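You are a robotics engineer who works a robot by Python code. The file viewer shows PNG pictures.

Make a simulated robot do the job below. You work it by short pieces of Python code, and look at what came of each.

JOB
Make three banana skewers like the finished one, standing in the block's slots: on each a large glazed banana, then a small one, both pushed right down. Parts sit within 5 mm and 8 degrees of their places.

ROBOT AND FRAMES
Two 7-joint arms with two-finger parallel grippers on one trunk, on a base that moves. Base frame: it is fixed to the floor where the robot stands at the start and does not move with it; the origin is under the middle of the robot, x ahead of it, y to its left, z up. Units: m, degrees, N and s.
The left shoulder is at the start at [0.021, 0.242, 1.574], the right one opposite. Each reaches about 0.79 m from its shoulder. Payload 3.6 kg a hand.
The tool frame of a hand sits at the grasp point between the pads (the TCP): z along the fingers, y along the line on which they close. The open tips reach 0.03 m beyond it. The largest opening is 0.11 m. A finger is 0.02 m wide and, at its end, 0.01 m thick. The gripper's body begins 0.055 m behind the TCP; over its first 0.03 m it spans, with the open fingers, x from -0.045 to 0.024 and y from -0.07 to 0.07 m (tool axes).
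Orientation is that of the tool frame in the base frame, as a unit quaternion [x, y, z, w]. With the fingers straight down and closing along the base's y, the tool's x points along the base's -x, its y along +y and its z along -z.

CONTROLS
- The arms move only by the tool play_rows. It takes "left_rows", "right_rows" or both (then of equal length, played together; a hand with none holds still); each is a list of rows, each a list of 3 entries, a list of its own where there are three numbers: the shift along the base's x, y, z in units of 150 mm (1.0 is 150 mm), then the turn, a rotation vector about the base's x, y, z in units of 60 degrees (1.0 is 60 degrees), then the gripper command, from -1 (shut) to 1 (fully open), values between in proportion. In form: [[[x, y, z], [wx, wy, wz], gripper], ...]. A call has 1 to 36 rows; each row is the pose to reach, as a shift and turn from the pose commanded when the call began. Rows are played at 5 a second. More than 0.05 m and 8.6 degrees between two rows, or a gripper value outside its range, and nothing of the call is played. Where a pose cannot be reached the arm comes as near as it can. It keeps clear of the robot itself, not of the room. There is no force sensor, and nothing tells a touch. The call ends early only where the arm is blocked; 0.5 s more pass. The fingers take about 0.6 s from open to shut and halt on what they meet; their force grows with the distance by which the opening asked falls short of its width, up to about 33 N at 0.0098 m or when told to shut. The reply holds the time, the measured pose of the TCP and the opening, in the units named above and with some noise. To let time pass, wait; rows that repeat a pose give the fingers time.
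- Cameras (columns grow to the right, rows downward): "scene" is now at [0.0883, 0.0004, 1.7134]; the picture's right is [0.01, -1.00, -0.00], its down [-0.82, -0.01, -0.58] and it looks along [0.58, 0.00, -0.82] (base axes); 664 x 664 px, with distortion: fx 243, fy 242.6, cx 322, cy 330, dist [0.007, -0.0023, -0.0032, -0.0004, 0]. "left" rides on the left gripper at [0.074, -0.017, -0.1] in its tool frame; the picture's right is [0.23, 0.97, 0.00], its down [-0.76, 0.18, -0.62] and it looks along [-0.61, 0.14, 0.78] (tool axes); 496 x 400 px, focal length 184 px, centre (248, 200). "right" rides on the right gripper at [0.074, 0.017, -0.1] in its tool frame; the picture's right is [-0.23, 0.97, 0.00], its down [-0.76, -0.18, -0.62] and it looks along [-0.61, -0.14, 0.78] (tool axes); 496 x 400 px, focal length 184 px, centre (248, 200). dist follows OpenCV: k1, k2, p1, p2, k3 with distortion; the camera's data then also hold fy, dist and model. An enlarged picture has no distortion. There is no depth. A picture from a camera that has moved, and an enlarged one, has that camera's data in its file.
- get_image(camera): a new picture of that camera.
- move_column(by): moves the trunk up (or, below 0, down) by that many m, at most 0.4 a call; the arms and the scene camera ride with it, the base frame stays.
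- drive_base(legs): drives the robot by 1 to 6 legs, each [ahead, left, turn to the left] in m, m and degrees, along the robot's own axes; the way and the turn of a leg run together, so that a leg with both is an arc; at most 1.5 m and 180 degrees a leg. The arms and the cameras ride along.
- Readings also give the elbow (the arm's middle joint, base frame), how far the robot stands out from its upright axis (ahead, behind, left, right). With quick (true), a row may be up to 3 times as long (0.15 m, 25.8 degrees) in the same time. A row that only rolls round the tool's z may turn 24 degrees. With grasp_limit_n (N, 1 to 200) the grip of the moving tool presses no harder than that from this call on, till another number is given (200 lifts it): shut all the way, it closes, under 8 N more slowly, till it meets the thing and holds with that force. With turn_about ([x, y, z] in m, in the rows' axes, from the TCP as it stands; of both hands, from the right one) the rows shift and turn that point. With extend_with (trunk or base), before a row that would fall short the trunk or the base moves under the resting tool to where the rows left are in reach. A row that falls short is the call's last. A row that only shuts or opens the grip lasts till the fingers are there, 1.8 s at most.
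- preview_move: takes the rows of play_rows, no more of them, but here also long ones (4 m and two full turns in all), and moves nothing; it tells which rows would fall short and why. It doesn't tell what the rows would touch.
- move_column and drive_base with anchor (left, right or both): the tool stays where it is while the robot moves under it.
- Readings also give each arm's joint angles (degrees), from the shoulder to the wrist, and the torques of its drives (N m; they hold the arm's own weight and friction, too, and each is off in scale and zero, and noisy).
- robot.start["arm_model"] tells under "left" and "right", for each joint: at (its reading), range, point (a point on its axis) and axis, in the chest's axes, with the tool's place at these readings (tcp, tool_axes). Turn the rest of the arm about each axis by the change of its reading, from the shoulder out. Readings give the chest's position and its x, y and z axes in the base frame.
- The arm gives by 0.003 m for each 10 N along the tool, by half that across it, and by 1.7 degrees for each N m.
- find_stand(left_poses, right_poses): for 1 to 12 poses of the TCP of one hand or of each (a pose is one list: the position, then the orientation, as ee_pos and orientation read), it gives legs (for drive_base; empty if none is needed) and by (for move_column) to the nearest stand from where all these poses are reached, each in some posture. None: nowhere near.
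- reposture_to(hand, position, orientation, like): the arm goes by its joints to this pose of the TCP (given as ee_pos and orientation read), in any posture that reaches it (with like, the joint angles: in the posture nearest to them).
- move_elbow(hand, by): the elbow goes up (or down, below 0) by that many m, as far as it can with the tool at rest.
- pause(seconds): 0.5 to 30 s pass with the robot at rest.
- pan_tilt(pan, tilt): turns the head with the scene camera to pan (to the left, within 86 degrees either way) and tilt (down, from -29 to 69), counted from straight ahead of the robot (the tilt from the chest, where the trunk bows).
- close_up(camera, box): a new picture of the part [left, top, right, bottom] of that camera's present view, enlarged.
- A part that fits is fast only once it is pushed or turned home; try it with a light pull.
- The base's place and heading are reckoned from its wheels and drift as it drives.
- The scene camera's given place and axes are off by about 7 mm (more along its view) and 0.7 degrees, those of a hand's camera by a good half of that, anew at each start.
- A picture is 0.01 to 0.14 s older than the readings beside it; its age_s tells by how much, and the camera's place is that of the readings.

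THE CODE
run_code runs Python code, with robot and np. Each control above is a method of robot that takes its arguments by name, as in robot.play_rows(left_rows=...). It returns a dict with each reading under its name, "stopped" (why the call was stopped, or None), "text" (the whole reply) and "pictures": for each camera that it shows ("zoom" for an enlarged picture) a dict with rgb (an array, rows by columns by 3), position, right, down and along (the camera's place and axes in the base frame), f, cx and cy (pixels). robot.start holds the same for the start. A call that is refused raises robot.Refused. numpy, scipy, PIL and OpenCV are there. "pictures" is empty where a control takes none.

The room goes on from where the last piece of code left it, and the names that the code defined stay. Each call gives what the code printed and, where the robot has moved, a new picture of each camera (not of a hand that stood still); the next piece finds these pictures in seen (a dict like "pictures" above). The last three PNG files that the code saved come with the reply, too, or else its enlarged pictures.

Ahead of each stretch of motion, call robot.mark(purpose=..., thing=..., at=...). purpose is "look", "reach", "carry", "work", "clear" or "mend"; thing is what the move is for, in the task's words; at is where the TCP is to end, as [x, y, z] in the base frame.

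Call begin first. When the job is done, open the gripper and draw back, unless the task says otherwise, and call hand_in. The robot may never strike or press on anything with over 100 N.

Request:
begin()

```text
The code runs in /workdir/runs/start0.
time_s: 0.0
left_ee_pos: [0.3702, 0.1783, 1.0544]
left_orientation: [0.0, 1.0, 0.0, 0.0]
left_grip_width: 0.1102
left_joint angles: [6.4, -6.3, -4.2, 84.1, 30.2, -110.8, 40.8]
left_joint torques: [9.23, -1.88, -0.71, 6.49, 0.03, -0.05, 0.02]
left_elbow: [0.083, 0.2035, 1.2688]
right_ee_pos: [0.3757, -0.1661, 1.1089]
right_orientation: [0.0, 1.0, 0.0, 0.0]
right_grip_width: 0.11
right_joint angles: [54.8, 34.8, -93.3, 93.1, -145.4, 82.3, -138.5]
right_joint torques: [15.05, 2.06, 5.25, 3.2, -0.13, -0.06, -0.11]
right_elbow: [0.2411, -0.3966, 1.4116]
trunk travel left (down, up): [-0.687, 0.076]
robot x, y, heading: [-0.0009, -0.001, 0.1]
stands out: [0.435, 0.27, 0.301, 0.462]
chest position: [0.0018, 0.0003, 1.5734]
chest axes: [[1.0, 0.0, -0.0018], [0.0, 1.0, 0.0001], [0.0018, -0.0001, 1.0]]
head pan, tilt: [0.4, 54.7]
at 0 s; pictures: scene, right, left
```

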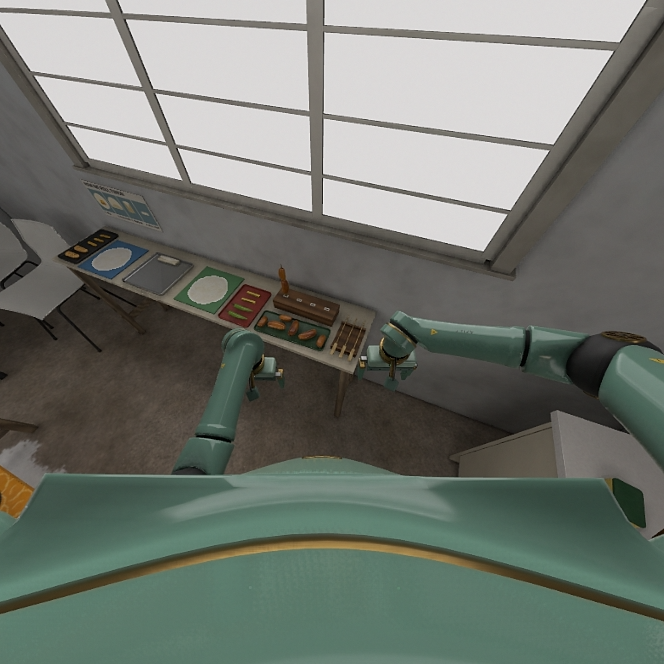

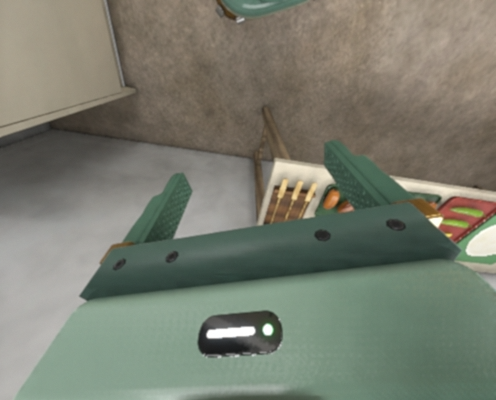

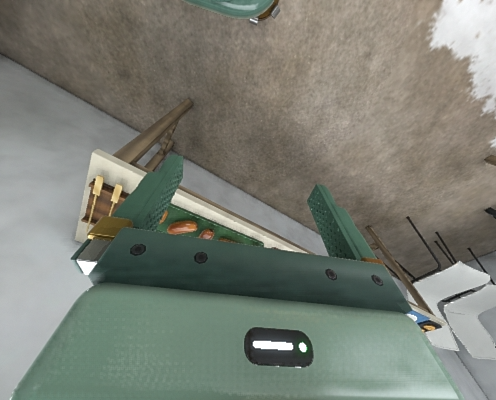

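```python
print(robot.start.keys())
r=robot.close_up(camera="scene", box=[250,250,380,380])
print(r['text'])
print({k:v for k,v in r['pictures']['zoom'].items() if k!='rgb'}, r['pictures']['zoom']['rgb'].shape)
print({k:v for k,v in robot.start['pictures']['scene'].items() if k!='rgb'})
r=robot.close_up(camera="scene", box=[50,160,260,370])
print(robot.start['arm_model'])
```

```text
dict_keys(['stopped', 'text', 'time_s', 'left_ee_pos', 'left_orientation', 'left_grip_width', 'left_joint angles', 'left_joint torques', 'left_elbow', 'right_ee_pos', 'right_orientation', 'right_grip_width', 'right_joint angles', 'right_joint torques', 'right_elbow', 'trunk travel left (down, up)', 'robot x, y, heading', 'stands out', 'chest position', 'chest axes', 'head pan, tilt', 'pictures', 'arm_model'])
5.10 times; it has an f, cx and cy of its own
{'position': array([8.8300e-02, 4.0000e-04, 1.7134e+00]), 'right': array([ 7.e-03, -1.e+00, -1.e-04]), 'down': array([-0.8166, -0.0057, -0.5771]), 'along': array([ 0.5771,  0.0041, -0.8167]), 'f': 1240.4, 'cx': 367.7, 'cy': 407.5, 'age_s': 0.035} (664, 664, 3)
{'position': array([8.8300e-02, 4.0000e-04, 1.7134e+00]), 'right': array([ 7.e-03, -1.e+00, -1.e-04]), 'down': array([-0.8166, -0.0057, -0.5771]), 'along': array([ 0.5771,  0.0041, -0.8167]), 'f': 243.0, 'cx': 322.0, 'cy': 330.0, 'fy': 242.6, 'dist': array([ 0.007 , -0.0023, -0.0032, -0.0004,  0.    ]), 'model': 'radial', 'age_s': 0.035}
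{'left': {'at': [6.38, -6.27, -4.22, 84.15, 30.19, -110.79, 40.75], 'range': [[-66.0, 170.0], [-23.0, 147.0], [-147.0, 147.0], [2.0, 144.0], [-164.0, 164.0], [-164.0, 164.0], [-172.0, 172.0]], 'point': [[0.0195, 0.1738, 0.0002], [0.0195, 0.2418, 0.0002], [0.0299, 0.2316, -0.0922], [0.0829, 0.2056, -0.3045], [0.175, 0.1949, -0.3318], [0.3701, 0.1785, -0.3284], [0.3702, 0.1784, -0.3834]], 'axis': [[0.0, -1.0, 0.0001], [0.9938, 0.0, 0.1115], [-0.1108, 0.1093, 0.9878], [-0.0853, -0.9913, 0.1001], [-0.9963, 0.0839, -0.0178], [-0.5662, -0.6559, 0.4993], [-0.0019, 0.0002, 1.0]], 'slides': [False, False, False, False, False, False, False], 'tcp': [0.3705, 0.1784, -0.5184], 'tool_axes': [[-1.0, 0.0, -0.0019], [0.0, 1.0, -0.0002], [0.0019, -0.0002, -1.0]]}, 'right': {'at': [54.82, 34.77, -93.34, 93.12, -145.45, 82.33, -138.5], 'range': [[-66.0, 170.0], [-23.0, 147.0], [-147.0, 147.0], [2.0, 144.0], [-164.0, 164.0], [-164.0, 164.0], [-172.0, 172.0]], 'point': [[0.0195, -0.1736, 0.0003], [0.0195, -0.2416, 0.0003], [0.0823, -0.295, -0.044], [0.2416, -0.3957, -0.1582], [0.2982, -0.3326, -0.2048], [0.3755, -0.1662, -0.2732], [0.3756, -0.1662, -0.3282]], 'axis': [[0.0, -1.0, 0.0001], [-0.5758, 0.0, -0.8176], [0.6716, -0.5703, -0.473], [0.602, 0.0479, 0.797], [0.3948, 0.8498, -0.3493], [-0.5728, 0.6487, -0.5012], [0.0019, 0.0002, -1.0]], 'slides': [False, False, False, False, False, False, False], 'tcp': [0.3759, -0.1662, -0.4632], 'tool_axes': [[-1.0, 0.0001, -0.0019], [0.0001, 1.0, 0.0002], [0.0019, 0.0002, -1.0]]}}
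at 0 s; pictures: 002_zoom.png, 003_zoom.png
```

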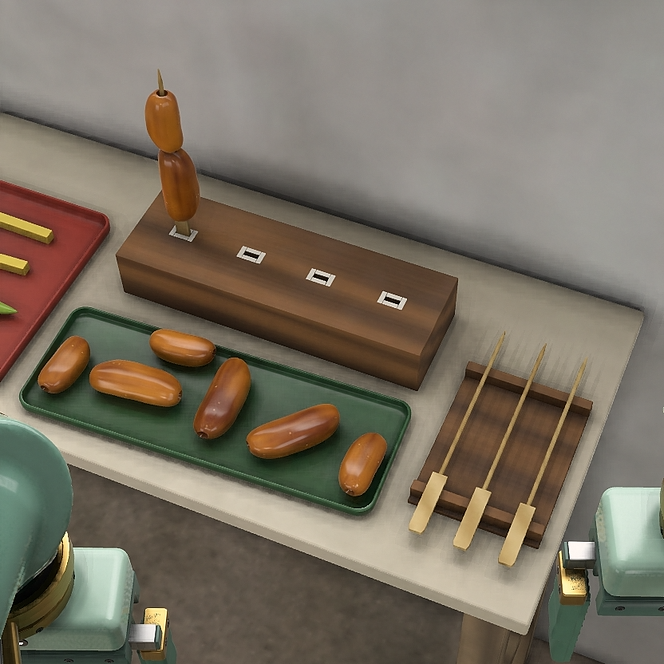

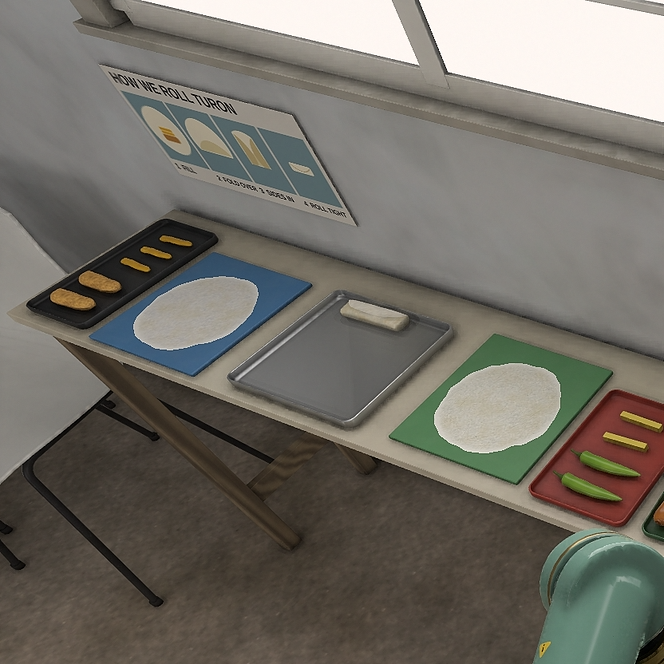

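```python
import pickle, cv2
from PIL import Image
P={}
def zoom(cam,box,name=None):
    r=robot.close_up(camera=cam, box=box); p=r['pictures']['zoom']
    if name: P[name]=p
    return p
zoom('scene',[265,258,325,318],'s0a'); zoom('scene',[320,305,380,365],'s0b'); zoom('scene',[250,300,330,380],'s0c')
```

```text
at 0 s; pictures: 004_zoom.png, 005_zoom.png, 006_zoom.png
```

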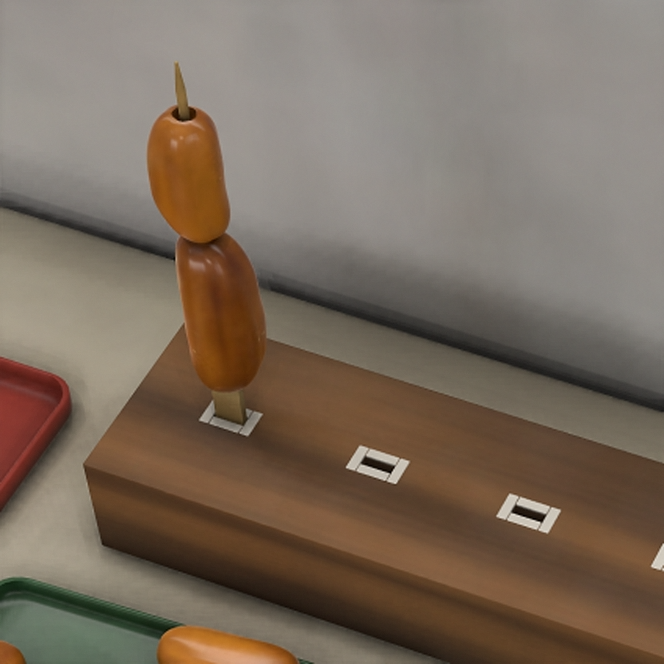

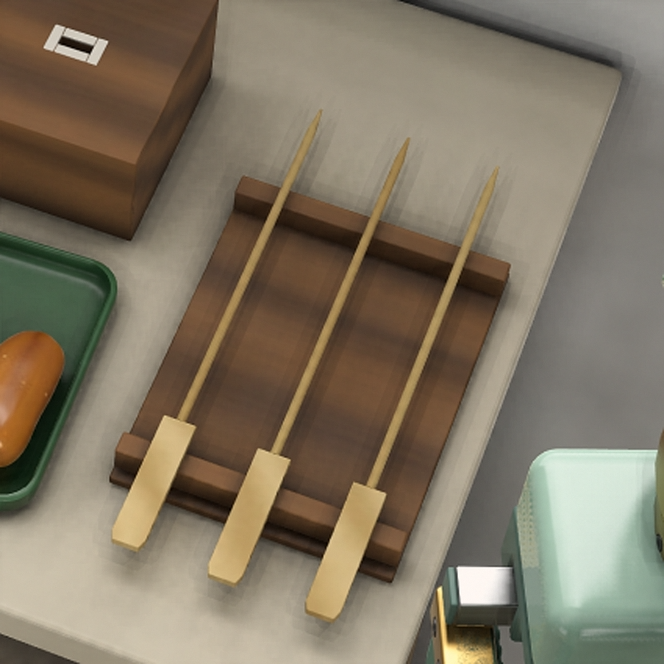

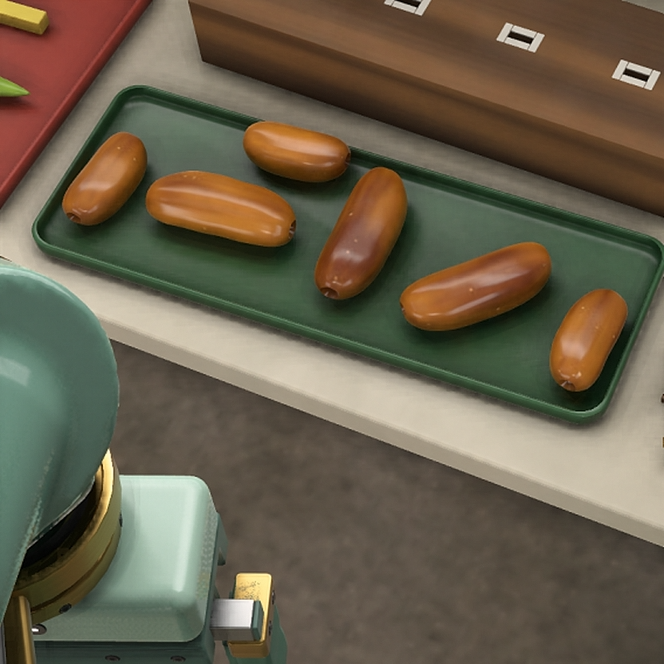

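```python
zoom('right',[250,140,374,240],'r0'); zoom('left',[60,140,220,269],'l0'); zoom('scene',[250,250,380,380],'s0')
for k in ['r0','l0','s0']:
    print({a:b for a,b in P[k].items() if a!='rgb'},P[k]['rgb'].shape)
```

```text
{'position': array([ 0.3031, -0.1508,  1.2106]), 'right': array([2.274e-01, 9.738e-01, 8.000e-04]), 'down': array([ 0.762 , -0.1784,  0.6226]), 'along': array([ 0.6063, -0.1409, -0.7826]), 'f': 735.5, 'cx': -8.0, 'cy': 240.0, 'age_s': 0.037} (400, 496, 3)
{'position': array([0.2987, 0.1618, 1.1561]), 'right': array([-2.279e-01,  9.736e-01, -4.000e-04]), 'down': array([0.7617, 0.1785, 0.6229]), 'along': array([ 0.6066,  0.1417, -0.7823]), 'f': 570.0, 'cx': 582.8, 'cy': 186.1, 'age_s': 0.051} (400, 496, 3)
{'position': array([8.8300e-02, 4.0000e-04, 1.7134e+00]), 'right': array([ 7.e-03, -1.e+00, -1.e-04]), 'down': array([-0.8166, -0.0057, -0.5771]), 'along': array([ 0.5771,  0.0041, -0.8167]), 'f': 1240.4, 'cx': 367.7, 'cy': 407.5, 'age_s': 0.035} (664, 664, 3)
at 0 s; pictures: 007_zoom.png, 008_zoom.png, 009_zoom.png
```

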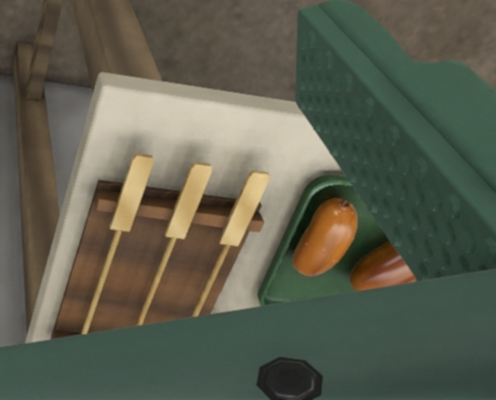

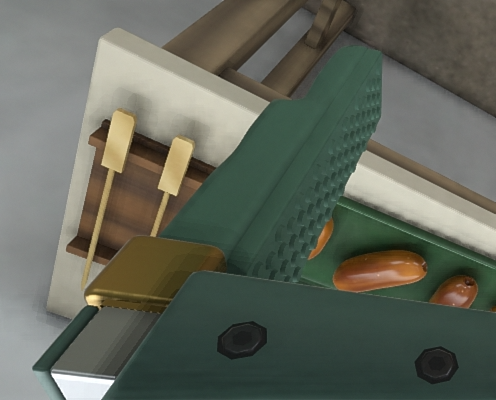

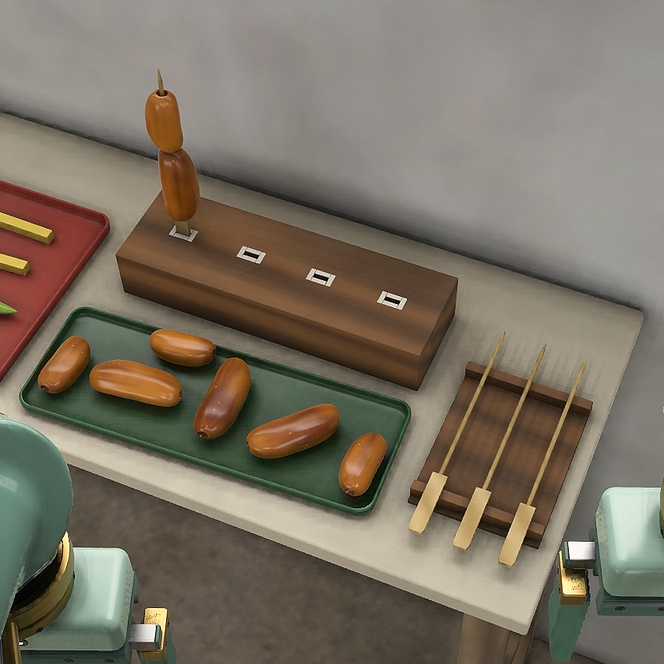

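```python
def ray(p,uv):
    u,v=uv
    if 'dist' in p:
        K=np.array([[p['f'],0,p['cx']],[0,p.get('fy',p['f']),p['cy']],[0,0,1]])
        x,y=cv2.undistortPoints(np.array([[[u,v]]],float),K,np.array(p['dist']))[0,0]
    else:
        x=(u-p['cx'])/p['f']; y=(v-p['cy'])/p['f']
    d=x*np.array(p['right'])+y*np.array(p['down'])+np.array(p['along'])
    return np.array(p['position'],float), d/np.linalg.norm(d)
def tri(obs):
    A=np.zeros((3,3)); b=np.zeros(3); R=[]
    for p,uv in obs:
        if isinstance(p,str): p=P[p]
        o,d=ray(p,uv); M=np.eye(3)-np.outer(d,d); A+=M; b+=M@o; R.append((o,M))
    X=np.linalg.solve(A,b)
    return X,[round(float(np.linalg.norm(M@(X-o))),4) for o,M in R]
def onz(p,uv,z):
    if isinstance(p,str): p=P[p]
    o,d=ray(p,uv); return o+d*(z-o[2])/d[2]
def proj(p,X):
    if isinstance(p,str): p=P[p]
    d=np.array(X,float)-p['position']; z=d@p['along']
    return np.array([p['cx']+p['f']*(d@p['right'])/z, p['cy']+p['f']*(d@p['down'])/z])
np.set_printoptions(precision=4,suppress=True)
print('corner',tri([('s0',(527,633)),('r0',(100,85)),('l0',(101,38))]))
print('h3 end',tri([('s0',(507,563)),('r0',(143,157)),('l0',(124,112))]))
print('h2 end',tri([('s0',(461,547)),('r0',(202,165)),('l0',(184,139))]))
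print('h1 end',tri([('s0',(416,532)),('r0',(260,173))]))
print('h3 sh',tri([('s0',(526,505)),('r0',(120,230)),('l0',(111,170))]))
print('h2 sh',tri([('s0',(482,489)),('r0',(176,237)),('l0',(167,192))]))
print('ban',tri([('s0',(352,492)),('r0',(346,203))]))
```

```text
corner (array([ 0.532 , -0.1292,  0.7764]), [0.0065, 0.0029, 0.0074])
h3 end (array([ 0.5788, -0.1117,  0.8001]), [0.0017, 0.0024, 0.004])
h2 end (array([ 0.5937, -0.0742,  0.8001]), [0.0019, 0.0024, 0.0041])
h1 end (array([ 0.6083, -0.037 ,  0.7965]), [0.0006, 0.0006])
h3 sh (array([ 0.6339, -0.1323,  0.8027]), [0.0029, 0.0034, 0.0049])
h2 sh (array([ 0.6487, -0.0951,  0.8029]), [0.0021, 0.0028, 0.004])
ban (array([0.6426, 0.0179, 0.8031]), [0.0001, 0.0001])
at 0 s; pictures: none, as the robot has not moved
```

```python
zt=0.78
for n,uv in dict(c1=(527,633),c2=(643,312),edgeL=(70,460),backL=(10,113)).items(): print(n,onz('s0',uv,zt))
for n,uv in dict(b_bl=(124,291),b_br=(417,389),b_back=(455,316)).items(): print(n,onz('s0',uv,zt))
for z in [0.83,0.84,0.85]:
    print(z,[onz('s0',uv,z) for uv in [(117,254),(420,357),(458,278)]])
for z in [0.84]:
    print([onz('s0',uv,z) for uv in [(183,234),(251,255),(320,277),(392,300)]])
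print('skewer',[onz('s0b',uv,0.80) for uv in [(127,546),(178,419),(320,110),(223,580),(273,452),(408,137),(322,618),(368,486),(498,167)]])
print('handle w',[onz('s0b',uv,0.80) for uv in [(165,416),(195,426),(352,482),(386,492)]])
B=dict(S1=[(72,217),(138,138)],L1=[(148,197),(294,231)],S2=[(246,141),(349,158)],L2=[(329,293),(387,172)],L3=[(402,303),(548,259)],S3=[(567,385),(613,292)])
for k,v in B.items():
    a,b=[onz('s0c',uv,0.80) for uv in v]; print(k,a,b,np.linalg.norm(a-b),np.degrees(np.arctan2(*(b-a)[1::-1])))
```

```text
c1 [ 0.5233 -0.1266  0.78  ]
c2 [ 0.8637 -0.2624  0.78  ]
edgeL [0.6885 0.271  0.78  ]
backL [1.1443 0.4039 0.78  ]
b_bl [0.887  0.2466 0.78  ]
b_br [ 0.7693 -0.0407  0.78  ]
b_back [ 0.8574 -0.079   0.78  ]
0.83 [array([0.8905, 0.2457, 0.83  ]), array([ 0.7684, -0.0417,  0.83  ]), array([ 0.8624, -0.0791,  0.83  ])]
0.84 [array([0.8814, 0.2429, 0.84  ]), array([ 0.7607, -0.0413,  0.84  ]), array([ 0.8536, -0.0782,  0.84  ])]
0.85 [array([0.8723, 0.2401, 0.85  ]), array([ 0.753 , -0.0408,  0.85  ]), array([ 0.8449, -0.0773,  0.85  ])]
[array([0.9075, 0.1829, 0.84  ]), array([0.881 , 0.1162, 0.84  ]), array([0.854 , 0.0503, 0.84  ]), array([ 0.8265, -0.0167,  0.84  ])]
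skewer [array([ 0.6054, -0.0364,  0.8   ]), array([ 0.6639, -0.0578,  0.8   ]), array([ 0.8234, -0.124 ,  0.8   ]), array([ 0.5906, -0.0733,  0.8   ]), array([ 0.6486, -0.0953,  0.8   ]), array([ 0.8087, -0.1612,  0.8   ]), array([ 0.5744, -0.1106,  0.8   ]), array([ 0.6332, -0.1321,  0.8   ]), array([ 0.7926, -0.1986,  0.8   ])]
handle w [array([ 0.6653, -0.0527,  0.8   ]), array([ 0.6606, -0.0646,  0.8   ]), array([ 0.635 , -0.1259,  0.8   ]), array([ 0.6305, -0.139 ,  0.8   ])]
S1 [0.7532 0.3005 0.8   ] [0.8101 0.2712 0.8   ] 0.06392099610635413 -27.25920925526889
L1 [0.7676 0.2596 0.8   ] [0.7444 0.1746 0.8   ] 0.0880603644813452 -105.23901201804439
S2 [0.8083 0.2084 0.8   ] [0.7963 0.1479 0.8   ] 0.06171256662097964 -101.22409778933356
L2 [0.7027 0.1515 0.8   ] [0.7863 0.1254 0.8   ] 0.08758140081343578 -17.380641451260754
L3 [0.6964 0.1111 0.8   ] [0.7263 0.032  0.8   ] 0.08453427752250062 -69.32210653744522
S3 [0.6448 0.0202 0.8   ] [ 0.7045 -0.004   0.8   ] 0.06445739116125329 -22.12727594753821
at 0 s; pictures: none, as the robot has not moved
```

```python
from scipy.spatial.transform import Rotation as Rot, Slerp
from scipy.optimize import least_squares
AM=robot.start['arm_model']
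def fk(hand,q,all_=False):
    m=AM[hand]; R=np.eye(3); t=np.zeros(3); pts=[]; axs=[]
    for i in range(7):
        a=np.array(m['axis'][i]); a/=np.linalg.norm(a); p=np.array(m['point'][i])
        pts.append(R@p+t); axs.append(R@a)
        Ri=Rot.from_rotvec(a*np.radians(q[i]-m['at'][i])).as_matrix()
        t=R@(p-Ri@p)+t; R=R@Ri
    T=R@np.array(m['tcp'])+t; Rt=R@np.array(m['tool_axes']).T
    return (T,Rt,np.array(pts),np.array(axs)) if all_ else (T,Rt)
th=np.radians(-22)
N=np.array([np.cos(th),np.sin(th),0]); U=np.array([-np.sin(th),np.cos(th),0]); Z=np.array([0,0,1.])
def W(n,u,z): return n*N+u*U+z*Z
def Rxz(x,z):
    z=np.array(z,float); z/=np.linalg.norm(z); x=np.array(x,float); x-=z*(x@z); x/=np.linalg.norm(x)
    return np.column_stack([x,np.cross(z,x),z])
def pose(p,R): return list(map(float,p))+list(map(float,Rot.from_matrix(R).as_quat()))
poses=[pose(W(0.63,0.113,0.815),Rxz(N,-Z)),pose(W(0.63,0.193,0.815),Rxz(N,-Z)),
pose(W(0.755,0.294,0.86),Rxz(Z,N)),pose(W(0.755,0.438,0.86),Rxz(Z,N)),pose(W(0.755,0.438,1.1),Rxz(Z,N)),pose(W(0.755,0.294,1.1),Rxz(Z,N)),
pose(W(0.61,0.56,0.815),Rxz(N,-Z)),pose(W(0.63,0.485,0.815),Rxz(U,-Z))]
r=robot.find_stand(right_poses=poses); print(r['text'])
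r=robot.find_stand(right_poses=poses[:6]); print(r['text'])
```

```text
legs: [[0.3, 0.3, 0.0]]
by: -0.4
legs: [[0.15, 0.15, 0.0]]
by: -0.6
at 0 s; pictures: scene
```

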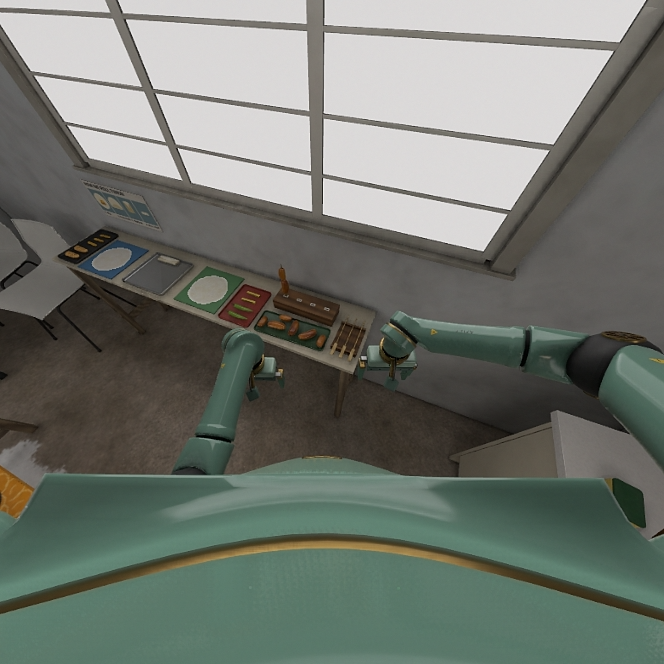

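```python
def ik(hand,Tc,Rc,q0,w=0.002,qref=None):
    lim=np.array(AM[hand]['range'],float); q0=np.clip(np.array(q0,float),lim[:,0]+1,lim[:,1]-1)
    qr=q0 if qref is None else np.array(qref)
    def f(q):
        T,R=fk(hand,q)
        return np.r_[(T-Tc)*10,Rot.from_matrix(R@Rc.T).as_rotvec()*2,w*np.radians(q-qr)]
    s=least_squares(f,q0,bounds=(lim[:,0],lim[:,1]),max_nfev=60,x_scale=30)
    e=f(s.x); return s.x,np.linalg.norm(e[:3])/10,np.degrees(np.linalg.norm(e[3:6])/2)
Rb=np.column_stack([N,U,Z])
def test(n0,u0,zc,ps,hand='right',q0=None):
    c=W(n0,u0,zc); q=np.array(AM[hand]['at']) if q0 is None else q0
    for name,p,R in ps:
        q,e,a=ik(hand,Rb.T@(p-c),Rb.T@R,q)
        pts=fk(hand,q,True)[2]
        print('  ',name,np.round(q),round(e,3),round(a,1),'elbow',np.round(pts[3]+[0,0,zc],2))
ps=[('turn90',W(0.6,0.15,0.95),Rxz(-U,-Z)),('sk3',W(0.63,0.113,0.815),Rxz(N,-Z)),('sk1',W(0.63,0.193,0.815),Rxz(N,-Z)),
('mid',W(0.66,0.25,0.92),Rxz(N+Z,N-Z)),
('slot3',W(0.755,0.294,0.86),Rxz(Z,N)),('slot1',W(0.755,0.438,0.86),Rxz(Z,N)),('top1',W(0.755,0.438,1.1),Rxz(Z,N)),('top3',W(0.755,0.294,1.1),Rxz(Z,N)),
('mid',W(0.66,0.4,0.92),Rxz(N+Z,N-Z)),
('S1',W(0.61,0.56,0.815),Rxz(N,-Z)),('L1',W(0.63,0.485,0.815),Rxz(U,-Z))]
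for cfg in [(0.17,0.5,1.2),(0.17,0.5,1.25),(0.17,0.45,1.17)]:
    print(cfg); test(*cfg,ps)
```

```text
(0.17, 0.5, 1.2)
   turn90 [ 115.   49. -147.  122. -147.   57. -172.] 0.074 34.4 elbow [ 0.23 -0.47  1.27]
   sk3 [  68.   21. -147.    2. -164. -102. -172.] 0.044 19.2 elbow [ 0.29 -0.34  1.07]
   sk1 [  68.   13. -147.    2. -164. -106. -162.] 0.051 22.8 elbow [ 0.3  -0.3   1.06]
   mid [  79.   10. -147.    2. -164.  -89. -172.] 0.134 42.5 elbow [ 0.32 -0.28  1.12]
   slot3 [  68.    3. -147.    2. -164.  -31. -172.] 0.123 63.5 elbow [ 0.3  -0.24  1.06]
   slot1 [  68.   -9. -147.    2. -164.  -27. -172.] 0.108 66.3 elbow [ 0.29 -0.18  1.06]
   top1 [  96.   -8. -147.    2. -164.  -61. -172.] 0.141 57.2 elbow [ 0.33 -0.18  1.21]
   top3 [  97.    5. -147.    2. -164.  -70. -172.] 0.15 55.7 elbow [ 0.33 -0.25  1.21]
   mid [  78.   -6. -147.    2. -164.  -84. -166.] 0.128 46.6 elbow [ 0.32 -0.2   1.11]
   S1 [  70.  -23. -147.    2. -164. -103. -127.] 0.03 29.1 elbow [ 0.28 -0.11  1.08]
   L1 [  73.  -23. -147.    2. -164. -131. -172.] 0.061 40.4 elbow [ 0.28 -0.11  1.1 ]
(0.17, 0.5, 1.25)
   turn90 [ 106.   50. -147.  116. -152.   50. -172.] 0.061 31.6 elbow [ 0.23 -0.47  1.29]
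   sk3 [  63.   21. -147.    2. -164.  -95. -172.] 0.027 19.7 elbow [ 0.27 -0.34  1.09]
   sk1 [  63.   14. -147.    2. -164.  -95. -171.] 0.042 21.6 elbow [ 0.28 -0.3   1.09]
   mid [  73.    9. -147.    2. -164.  -82. -172.] 0.122 43.3 elbow [ 0.31 -0.28  1.14]
   slot3 [  63.    2. -147.    2. -164.  -20. -172.] 0.105 65.0 elbow [ 0.29 -0.24  1.09]
   slot1 [  63.  -10. -147.    2. -164.  -18. -172.] 0.09 68.1 elbow [ 0.28 -0.17  1.09]
   top1 [  90.   -8. -147.    2. -164.  -56. -172.] 0.14 59.4 elbow [ 0.33 -0.18  1.23]
   top3 [  91.    5. -147.    2. -164.  -64. -172.] 0.15 57.9 elbow [ 0.33 -0.25  1.23]
   mid [  72.   -5. -147.    2. -164.  -74. -172.] 0.122 45.5 elbow [ 0.31 -0.2   1.13]
   S1 [  64.  -20. -147.    2. -164.  -93. -139.] 0.029 32.5 elbow [ 0.27 -0.12  1.1 ]
   L1 [  70.  -23. -147.    2. -164. -129. -172.] 0.089 43.1 elbow [ 0.28 -0.11  1.13]
(0.17, 0.45, 1.17)
   turn90 [ 122.   40. -147.  127. -137.   58. -172.] 0.067 30.6 elbow [ 0.24 -0.43  1.28]
   sk3 [  71.   15. -147.    2. -164. -111. -161.] 0.055 22.1 elbow [ 0.3  -0.31  1.05]
   sk1 [  72.    6. -147.    2. -164. -114. -150.] 0.058 24.6 elbow [ 0.31 -0.26  1.05]
   mid [  82.    4. -147.    2. -164.  -93. -167.] 0.139 44.2 elbow [ 0.33 -0.25  1.1 ]
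   slot3 [  72.   -1. -147.    2. -164.  -36. -172.] 0.129 63.5 elbow [ 0.31 -0.22  1.05]
   slot1 [  71.  -13. -147.    2. -164.  -29. -172.] 0.107 66.4 elbow [ 0.3  -0.16  1.05]
   top1 [  99.  -13. -147.    2. -164.  -60. -172.] 0.132 56.4 elbow [ 0.32 -0.16  1.19]
   top3 [ 100.    0. -147.    2. -164.  -70. -172.] 0.149 54.7 elbow [ 0.33 -0.23  1.2 ]
   mid [  84.  -12. -147.    2. -164.  -94. -151.] 0.11 49.8 elbow [ 0.32 -0.16  1.12]
   S1 [  81.  -23. -147.   19. -164.  -92. -126.] 0.033 29.0 elbow [ 0.29 -0.11  1.1 ]
   L1 [  81.  -23. -147.   12. -164. -123. -172.] 0.057 39.0 elbow [ 0.29 -0.11  1.1 ]
at 0 s; pictures: none, as the robot has not moved
```

```python
ps[0]=('turn90',W(0.6,0.15,0.95),Rxz(U,-Z))
for cfg in [(0.17,0.5,1.2),(0.17,0.45,1.22)]:
    print(cfg); test(*cfg,ps)
rng=np.random.default_rng(0)
def fam(hand,Tc,Rc,n=25):
    lim=np.array(AM[hand]['range'],float); out=[]
    for i in range(n):
        q0=rng.uniform(lim[:,0],lim[:,1]); q0[:4]=[30,20,-20,70]
        q,e,a=ik(hand,Tc,Rc,q0,w=0.004,qref=lim.mean(1)*[0.5,0.4,1,1,1,1,1])
        if e<0.002 and a<0.5 and not any(np.abs(q-o).max()<12 for o in out): out.append(q)
    return out
c=W(0.17,0.5,1.2)
for name,p,R in [ps[1],ps[4],ps[6],ps[9]]:
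    print(name)
    for q in fam('right',Rb.T@(p-c),Rb.T@R): print('   ',np.round(q))
```

```text
(0.17, 0.5, 1.2)
   turn90 [  68.   61.  -72.  101. -136.  110.  -88.] 0.0 0.0 elbow [ 0.18 -0.5   1.14]
   sk3 [  46.   50.  -56.   78. -146.   98.   -9.] 0.0 0.0 elbow [ 0.19 -0.47  1.06]
   sk1 [  48.   44.  -62.   84. -149.  101.    2.] 0.0 0.0 elbow [ 0.21 -0.44  1.05]
   mid [ 105.   46. -136.  115. -164.   57.   86.] 0.005 3.7 elbow [ 0.25 -0.45  1.24]
   slot3 [  92.    5. -147.   72. -164.   66.  112.] 0.049 35.1 elbow [ 0.33 -0.26  1.18]
   slot1 [  86.  -13. -147.   60. -164.   75.  111.] 0.036 26.8 elbow [ 0.32 -0.16  1.15]
   top1 [ 126.   -9. -147.   97. -164.   80.  120.] 0.018 12.2 elbow [ 0.28 -0.18  1.36]
   top3 [ 129.   18. -147.  105. -164.   66.  109.] 0.031 22.5 elbow [ 0.27 -0.32  1.37]
   mid [ 109.   10. -143.  110. -162.   64.  114.] 0.0 0.0 elbow [ 0.32 -0.28  1.28]
   S1 [  78.   -8. -114.   58. -110.   77.   47.] 0.0 0.0 elbow [ 0.32 -0.17  1.13]
   L1 [  83.    2. -120.   67. -104.   70.  -44.] 0.0 0.0 elbow [ 0.33 -0.23  1.15]
(0.17, 0.45, 1.22)
   turn90 [  66.   56.  -73.  102. -138.  109.  -80.] 0.0 0.0 elbow [ 0.21 -0.48  1.15]
   sk3 [  44.   45.  -56.   79. -151.   99.   -3.] 0.0 0.0 elbow [ 0.2  -0.44  1.06]
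   sk1 [  47.   38.  -62.   82. -154.  101.    6.] 0.0 0.0 elbow [ 0.22 -0.41  1.05]
   mid [ 109.   26. -147.  112. -164.   56.  107.] 0.006 4.4 elbow [ 0.3  -0.37  1.29]
   slot3 [  86.   -2. -147.   63. -164.   69.  112.] 0.046 32.9 elbow [ 0.33 -0.21  1.17]
   slot1 [  72.  -21. -147.   36. -164.   69.  106.] 0.038 23.8 elbow [ 0.28 -0.11  1.11]
   top1 [ 121.  -16. -147.   90. -164.   82.  120.] 0.014 9.7 elbow [ 0.29 -0.14  1.35]
   top3 [ 125.    6. -147.  102. -164.   74.  114.] 0.03 20.7 elbow [ 0.29 -0.26  1.38]
   mid [ 105.    1. -142.  103. -158.   65.  115.] 0.0 0.0 elbow [ 0.33 -0.23  1.28]
   S1 [  71.  -21. -112.   36. -111.   79.   38.] 0.0 0.0 elbow [ 0.28 -0.1   1.12]
   L1 [  77.   -7. -117.   53. -106.   73.  -48.] 0.0 0.0 elbow [ 0.31 -0.18  1.14]
sk3
    [ 35.  -4.  35.  78. 108. 132. -83.]
    [  49.   51.  -62.   78. -142.   95.   -6.]
    [  28.   31.  -14.   78.   79. -126. -131.]
    [  66.   54.  -90.   78. -123.   81.    3.]
    [  31.    3.   23.   78.   42. -137. -153.]
    [  35.   43.  -35.   78.   88. -111. -128.]
    [ 65. -20.  89.  78. -41. -93. 148.]
    [  58.  -20.   77.   78.  -29. -102.  156.]
    [ 57. -19.  75.  78.  88. 104. -88.]
slot3
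    [ 12.   2.  -9.  76.  76.  10. 103.]
    [ 20.  20. -38.  76.  95.  35.  97.]
    [ 13.   7. -16.  76. -87. -17. -74.]
    [ 24.  24. -47.  76. -61. -41. -60.]
    [ 13. -17.  17.  76.  97. -15.  70.]
    [ 18.  17. -32.  76. -72. -31. -68.]
top1
    [ 47.  14. -54. 101.  -8. -78. -94.]
    [ 26. -13. -22. 101. 129.  52.  12.]
    [ 55.  19. -66. 101.  -1. -84. -82.]
    [  39.    7.  -43.  101.  -14.  -71. -108.]
    [ 37.   5. -41. 101. 127.  69.  31.]
S1
    [  39.  -17.  -39.   58.   55. -122.  -95.]
    [  79.   -8. -115.   58. -108.   76.   47.]
    [  48.  -10.  -57.   58.   72. -116.  -88.]
    [  74.   -6. -105.   58. -121.   83.   44.]
    [ 36. -23. -28.  58. 136. 124.  -8.]
at 0 s; pictures: none, as the robot has not moved
```

```python
tgt=W(0.16,0.53,0); h=np.radians(-22)
d=Rot.from_euler('z',-h/2).apply(tgt)/np.sinc(h/2/np.pi)
print(tgt,d)
robot.mark(purpose="reach",thing="skewers",at=list(map(float,W(0.16+0.376,0.53-0.166,1.109))))
r=robot.drive_base(legs=[[float(d[0]),float(d[1]),-22.0]]); print(r['text'])
last=r
```

```text
[0.3469 0.4315 0.    ] [0.2598 0.4928 0.    ]
time_s: 3.6
left_ee_pos: [0.7556, 0.4582, 1.0554]
left_orientation: [0.185, 0.983, 0.0, 0.0]
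left_grip_width: 0.1102
left_joint angles: [6.4, -6.3, -4.2, 84.1, 30.2, -110.8, 40.7]
left_joint torques: [8.88, -1.83, -0.73, 6.56, -0.01, -0.04, 0.04]
left_elbow: [0.4986, 0.589, 1.2688]
right_ee_pos: [0.6363, 0.135, 1.1094]
right_orientation: [0.184, 0.983, 0.002, 0.0]
right_grip_width: 0.11
right_joint angles: [54.9, 34.8, -93.3, 93.1, -145.4, 82.4, -138.5]
right_joint torques: [14.86, 1.95, 5.3, 3.82, -0.07, -0.13, -0.14]
right_elbow: [0.4284, -0.0296, 1.4155]
trunk travel left (down, up): [-0.687, 0.076]
robot x, y, heading: [0.3444, 0.4299, -21.2]
stands out: [0.435, 0.319, 0.299, 0.463]
chest position: [0.3457, 0.4253, 1.5736]
chest axes: [[0.9317, -0.3634, -0.0016], [0.3634, 0.9317, 0.0008], [0.0012, -0.0014, 1.0]]
head pan, tilt: [0.4, 54.7]
at 4 s; pictures: scene, right, left
```

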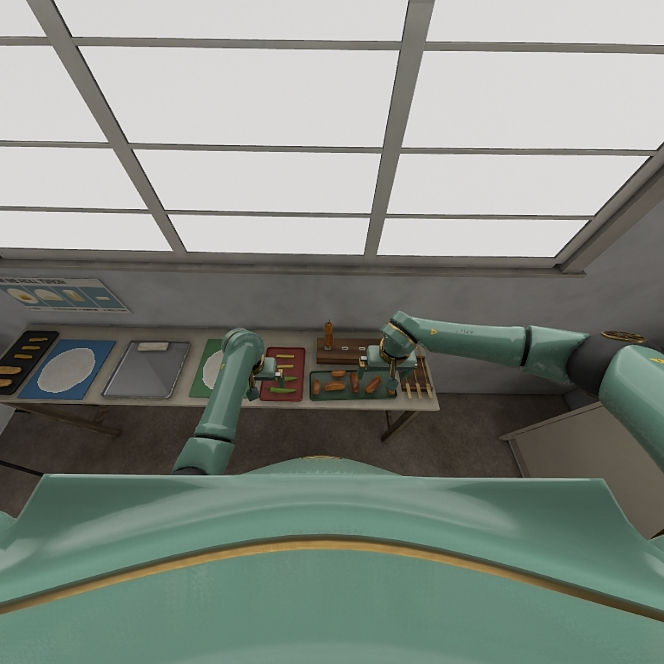

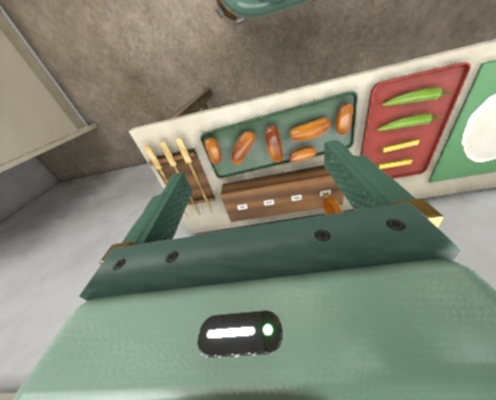

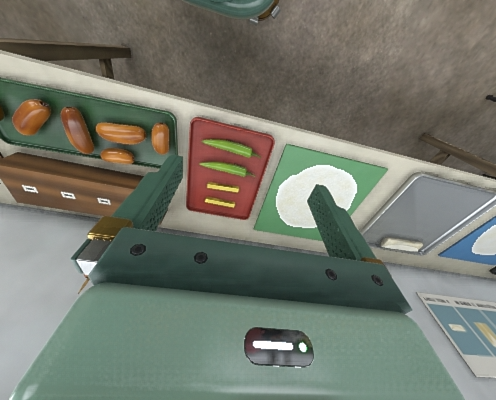

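```python
def show(arr,name):
    Image.fromarray(np.clip(arr,0,255).astype(np.uint8)).save(name+'.png')
for i in range(3):
    r=robot.get_image(camera='right'); p=r['pictures']['right']; print(list(r.keys()),p['position'],p['along'],p['right'])
p=zoom('right',[220,160,344,260],'r1_slots'); print({a:b for a,b in p.items() if a!='rgb'})
p=zoom('left',[0,130,124,230],'l1_slots'); print({a:b for a,b in p.items() if a!='rgb'})
p=zoom('scene',[300,305,410,415],'s1'); print({a:b for a,b in p.items() if a!='rgb'})
```

```text
['stopped', 'text', 'taken', 'pictures'] [0.5746 0.177  1.2084] [ 0.5138 -0.3517 -0.7825] [0.566  0.8244 0.0012]
['stopped', 'text', 'taken', 'pictures'] [0.5746 0.177  1.2084] [ 0.5138 -0.3517 -0.7825] [0.566  0.8244 0.0012]
['stopped', 'text', 'taken', 'pictures'] [0.5746 0.177  1.2084] [ 0.5138 -0.3517 -0.7825] [0.566  0.8244 0.0012]
{'position': array([0.5746, 0.177 , 1.2084]), 'right': array([0.566 , 0.8244, 0.0012]), 'down': array([ 0.6447, -0.4435,  0.6227]), 'along': array([ 0.5138, -0.3517, -0.7825]), 'f': 735.5, 'cx': 112.0, 'cy': 160.0, 'age_s': 0.029}
{'position': array([0.6826, 0.4687, 1.1561]), 'right': array([0.142 , 0.9898, 0.0015]), 'down': array([ 0.7743, -0.1121,  0.6228]), 'along': array([ 0.6166, -0.0873, -0.7824]), 'f': 735.5, 'cx': 992.0, 'cy': 280.0, 'age_s': 0.043}
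{'position': array([0.4281, 0.3942, 1.7134]), 'right': array([-0.3569, -0.9342, -0.0008]), 'down': array([-0.7626,  0.2919, -0.5772]), 'along': array([ 0.5395, -0.2054, -0.8166]), 'f': 1460.5, 'cx': 133.3, 'cy': 150.3, 'age_s': 0.027}
at 4 s; pictures: 018_zoom.png, 019_zoom.png, 020_zoom.png
```

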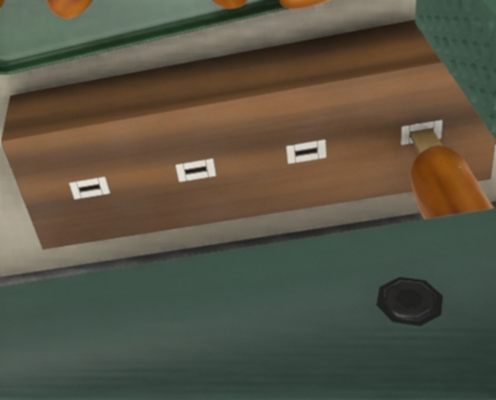

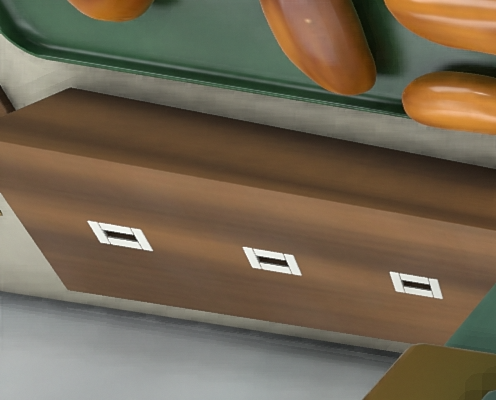

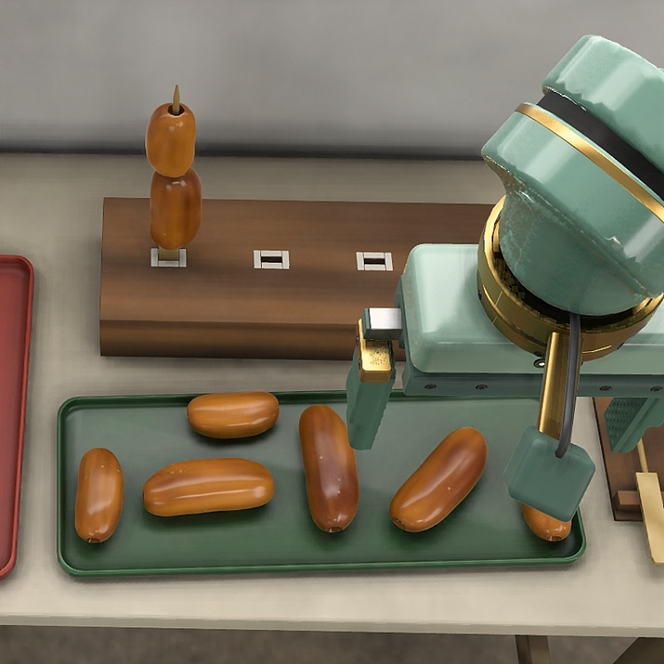

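```python
def mosaic(cam,box,name=None,S=6):
    if cam=='scene': f0,cx0,cy0,Wd,Ht=243.,322.,330.,664,664
    else: f0,cx0,cy0,Wd,Ht=184.,248.,200.,496,400
    tw,thh=int(Wd/S),int(Ht/S); l,t,r_,b=box
    out=np.zeros((int((b-t)*S),int((r_-l)*S),3),np.uint8); got=np.zeros(out.shape[:2],bool)
    f=f0*S; cx=(cx0-l)*S; cy=(cy0-t)*S
    xs=np.linspace(l,max(l,r_-tw),max(1,int(np.ceil((r_-l-tw)/(tw-8)))+1)); ys=np.linspace(t,max(t,b-thh),max(1,int(np.ceil((b-t-thh)/(thh-8)))+1))
    for y in ys:
        for x in xs:
            x0=int(min(round(x),Wd-tw)); y0=int(min(round(y),Ht-thh))
            p=robot.close_up(camera=cam,box=[x0,y0,x0+tw,y0+thh])['pictures']['zoom']
            s=f/p['f']
            M=np.array([[s,0,cx-0.5-s*(p['cx']-0.5)],[0,s,cy-0.5-s*(p['cy']-0.5)]])
            w=cv2.warpAffine(p['rgb'],M,out.shape[1::-1],flags=cv2.INTER_CUBIC,borderMode=cv2.BORDER_REPLICATE)
            m=cv2.warpAffine(np.ones(p['rgb'].shape[:2],np.uint8),M,out.shape[1::-1],flags=cv2.INTER_NEAREST)>0
            m&=~got; out[m]=w[m]; got|=m
    q=dict(rgb=out,f=f,cx=cx-0.5,cy=cy-0.5,cam=cam,**{k:np.array(p[k]) for k in ['position','right','down','along']})
    q['read']={k:v for k,v in last.items() if k not in('pictures','text')}
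    if name: P[name]=q
    return q
def view(name,box=None,sc=1,out=None,pts=None,grid=0):
    p=P[name]; im=p['rgb']; 
    if box is None: box=[0,0,im.shape[1],im.shape[0]]
    box=[int(max(0,box[0])),int(max(0,box[1])),int(min(box[2],im.shape[1])),int(min(box[3],im.shape[0]))]
    c=im[box[1]:box[3],box[0]:box[2]]; c=cv2.resize(c,None,fx=sc,fy=sc,interpolation=cv2.INTER_CUBIC if sc>=1 else cv2.INTER_AREA).copy()
    if grid:
        for x in range(-(-box[0]//grid)*grid,box[2],grid):
            X=int((x-box[0]+.5)*sc); cv2.line(c,(X,0),(X,8),(0,255,255),1); cv2.putText(c,str(x),(X+2,18),0,0.4,(0,255,255),1)
        for y in range(-(-box[1]//grid)*grid,box[3],grid):
            Y=int((y-box[1]+.5)*sc); cv2.line(c,(0,Y),(8,Y),(0,255,255),1); cv2.putText(c,str(y),(10,Y+4),0,0.4,(0,255,255),1)
    for uv in (pts if pts is not None else []):
        cv2.drawMarker(c,(int(round((uv[0]-box[0]+.5)*sc-.5)),int(round((uv[1]-box[1]+.5)*sc-.5))),(0,255,0),cv2.MARKER_CROSS,7,1)
    show(c,out or ('v_'+name)); return c
import time; t0=time.time()
mosaic('right',[130,90,370,230],'A_r'); mosaic('left',[0,80,190,215],'A_l'); mosaic('scene',[295,305,445,415],'A_s')
print(time.time()-t0)
view('A_r');view('A_l');view('A_s')
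```

```text
21.46266198158264
at 4 s; pictures: v_A_r.png, v_A_l.png, v_A_s.png
```

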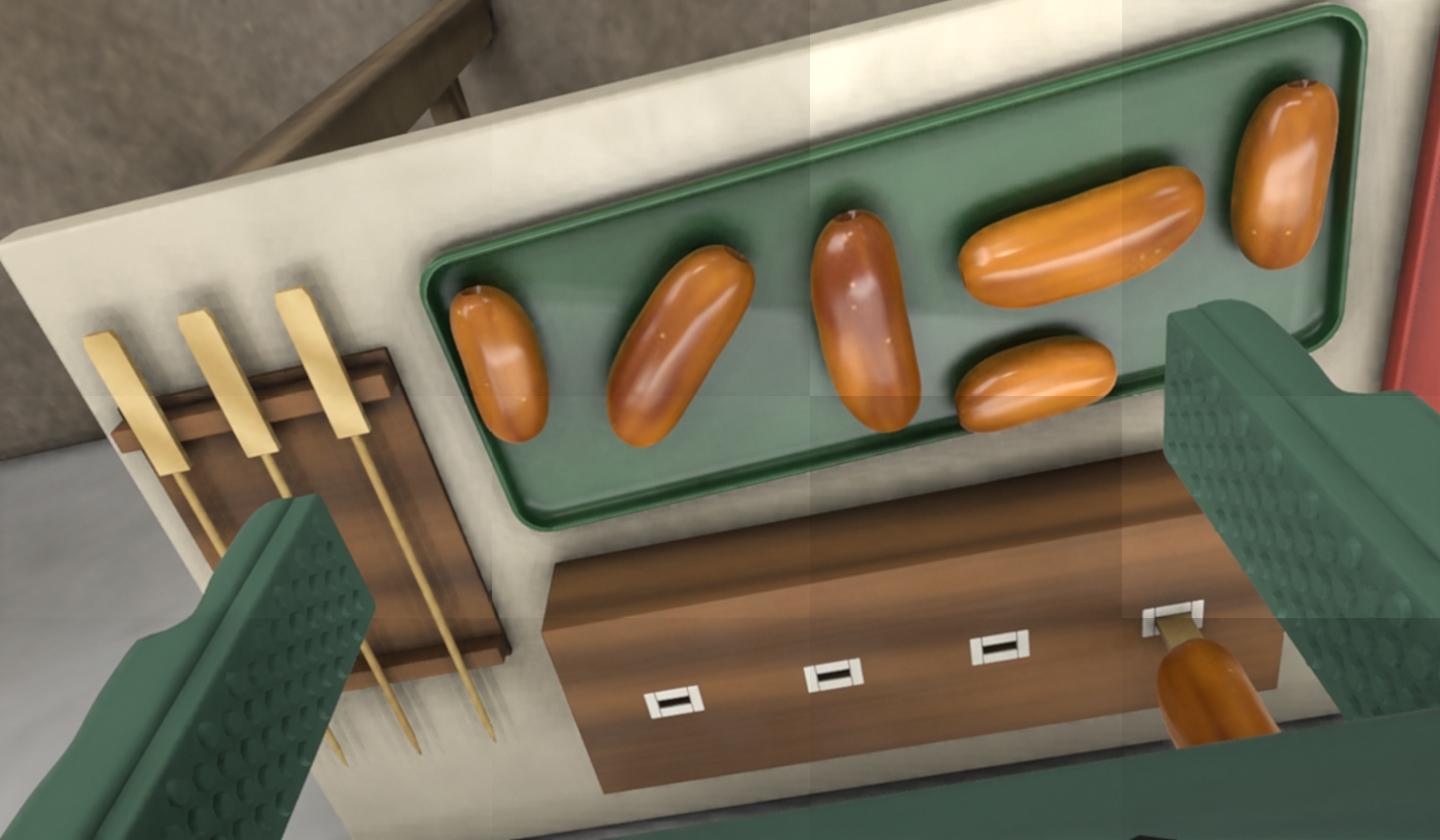

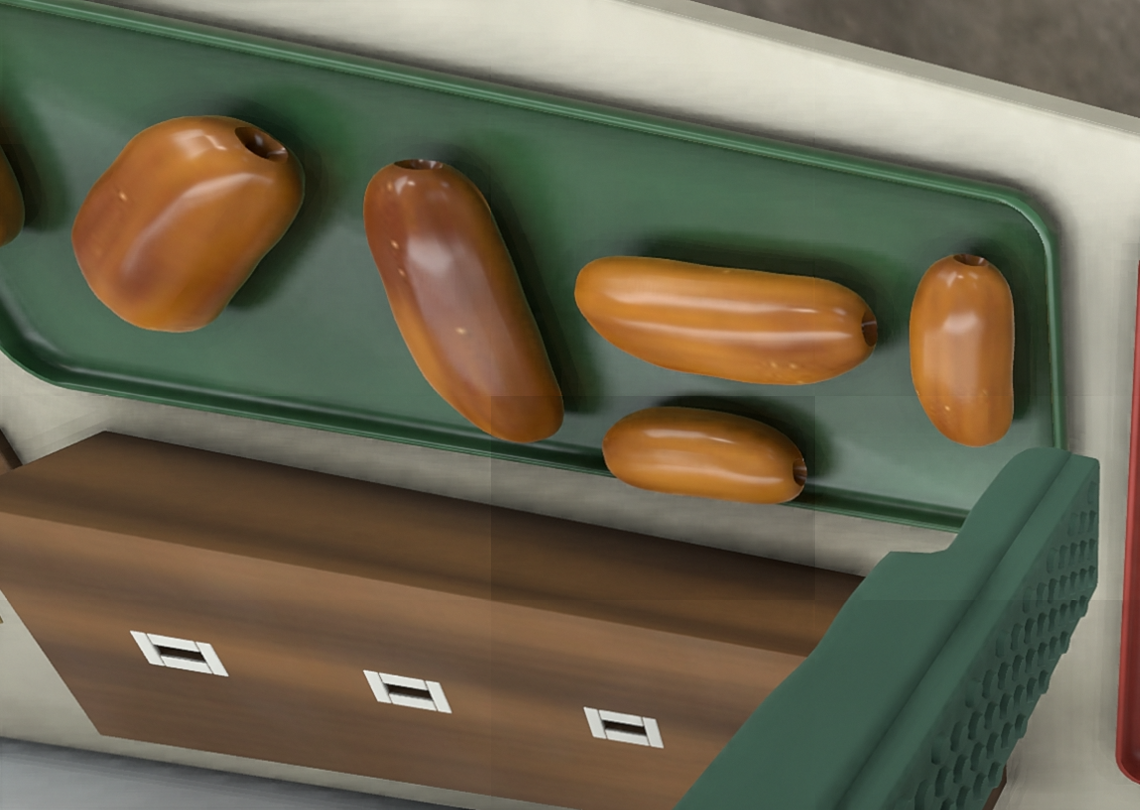

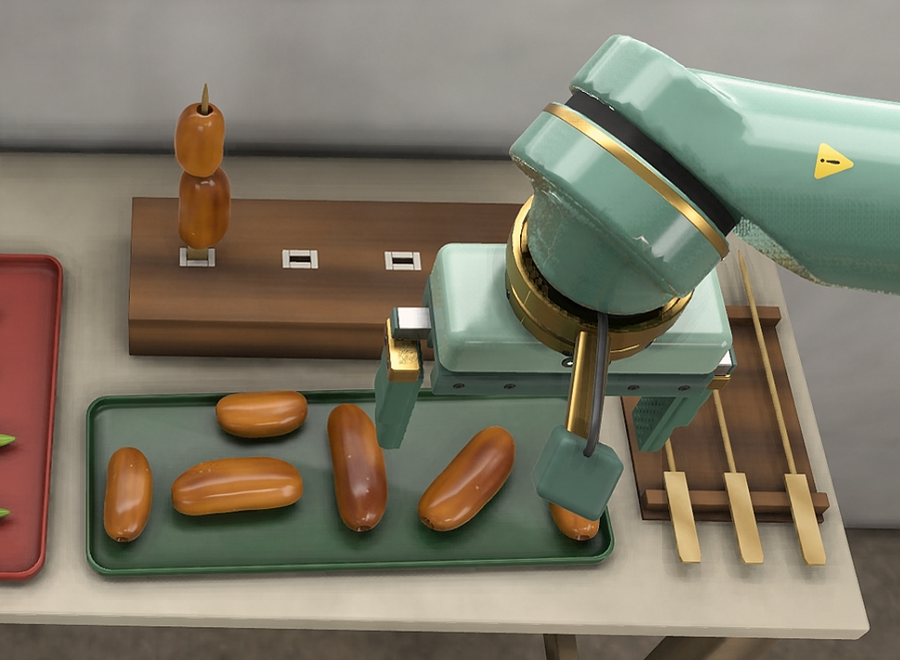

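```python
def T(X): X=np.array(X); return np.array([X@N,X@U,X[2]])
def pt(n,obs):
    X,e=tri(obs); print(n,T(X),e); return X
s1=pt('slot1',[('A_r',(1000,647)),('A_l',(623,727)),('A_s',(300,259))])
s2=pt('slot2',[('A_r',(834,675)),('A_l',(407,691)),('A_s',(402,261))])
s3=pt('slot3',[('A_r',(674,702)),('A_l',(179,653))])
s0=pt('slot0',[('A_r',(1173,618)),('A_s',(197,257))])
pt('blk',[('A_r',(555,563)),('A_l',(107,432))])
pt('blk top back',[('A_r',(604,793)),('A_l',(101,734))])
pt('h1e',[('A_r',(291,290)),('A_s',(691,561))]);pt('h1s',[('A_r',(354,435)),('A_s',(674,472))])
pt('h2e',[('A_r',(195,312)),('A_s',(753,562))]);pt('h2s',[('A_r',(264,454)),('A_s',(734,473))])
pt('h3e',[('A_r',(99,335)),('A_s',(816,563))]);pt('h3s',[('A_r',(174,472)),('A_s',(795,474))])
pt('tip3',[('A_r',(347,766)),('A_s',(740,250))])
pt('corner',[('A_r',(0,243)),('A_s',(869,627))])
pt('S1 hole',[('A_r',(1302,84)),('A_l',(969,260)),('A_s',(123,539))])
pt('L2 hole',[('A_r',(848,215)),('A_l',(418,164)),('A_s',(365,527))])
pt('L3 hole',[('A_r',(735,253)),('A_l',(261,143)),('A_s',(430,524))])
o,d=ray(P['A_s'],(206,84)); k=(T(s0)[0]-o@N)/(d@N); print('tip',T(o+k*d))
for uv in [(205,108),(203,175),(198,248)]:
    o,d=ray(P['A_s'],uv); k=(T(s0)[0]-o@N)/(d@N); print(T(o+k*d))
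print(T(last['chest position']),T(last['left_ee_pos']),T(last['right_ee_pos']))
```

```text
slot1 [0.7798 0.4402 0.8352] [0.0023, 0.0041, 0.0018]
slot2 [0.78   0.3685 0.8351] [0.0024, 0.0044, 0.002]
slot3 [0.7826 0.2956 0.8339] [0.0035, 0.0035]
slot0 [0.7792 0.5118 0.8331] [0.0002, 0.0002]
blk [0.7332 0.2493 0.7795] [0.004, 0.004]
blk top back [0.8327 0.2486 0.8328] [0.0037, 0.0037]
h1e [0.5799 0.1933 0.7956] [0.0008, 0.0008]
h1s [0.6405 0.1928 0.7965] [0.0002, 0.0002]
h2e [0.5804 0.1529 0.7939] [0.0009, 0.0009]
h2s [0.6398 0.1537 0.7982] [0.0002, 0.0002]
h3e [0.5803 0.1128 0.795 ] [0.0007, 0.0007]
h3s [0.6389 0.1142 0.7999] [0.0005, 0.0005]
tip3 [0.8141 0.1129 0.7974] [0.0002, 0.0002]
corner [0.546  0.0796 0.7719] [0.0021, 0.0021]
S1 hole [0.5901 0.5584 0.7973] [0.0024, 0.0047, 0.0024]
L2 hole [0.6001 0.4022 0.7981] [0.0032, 0.0049, 0.0021]
L3 hole [0.6043 0.3596 0.7976] [0.0028, 0.0056, 0.0031]
tip [0.7792 0.5102 1.0315]
[0.7792 0.5102 1.0078]
[0.7792 0.5098 0.9359]
[0.7792 0.5113 0.8456]
[0.1612 0.5238 1.5736] [0.5289 0.7079 1.0554] [0.5394 0.3635 1.1094]
at 4 s; pictures: none, as the robot has not moved
```

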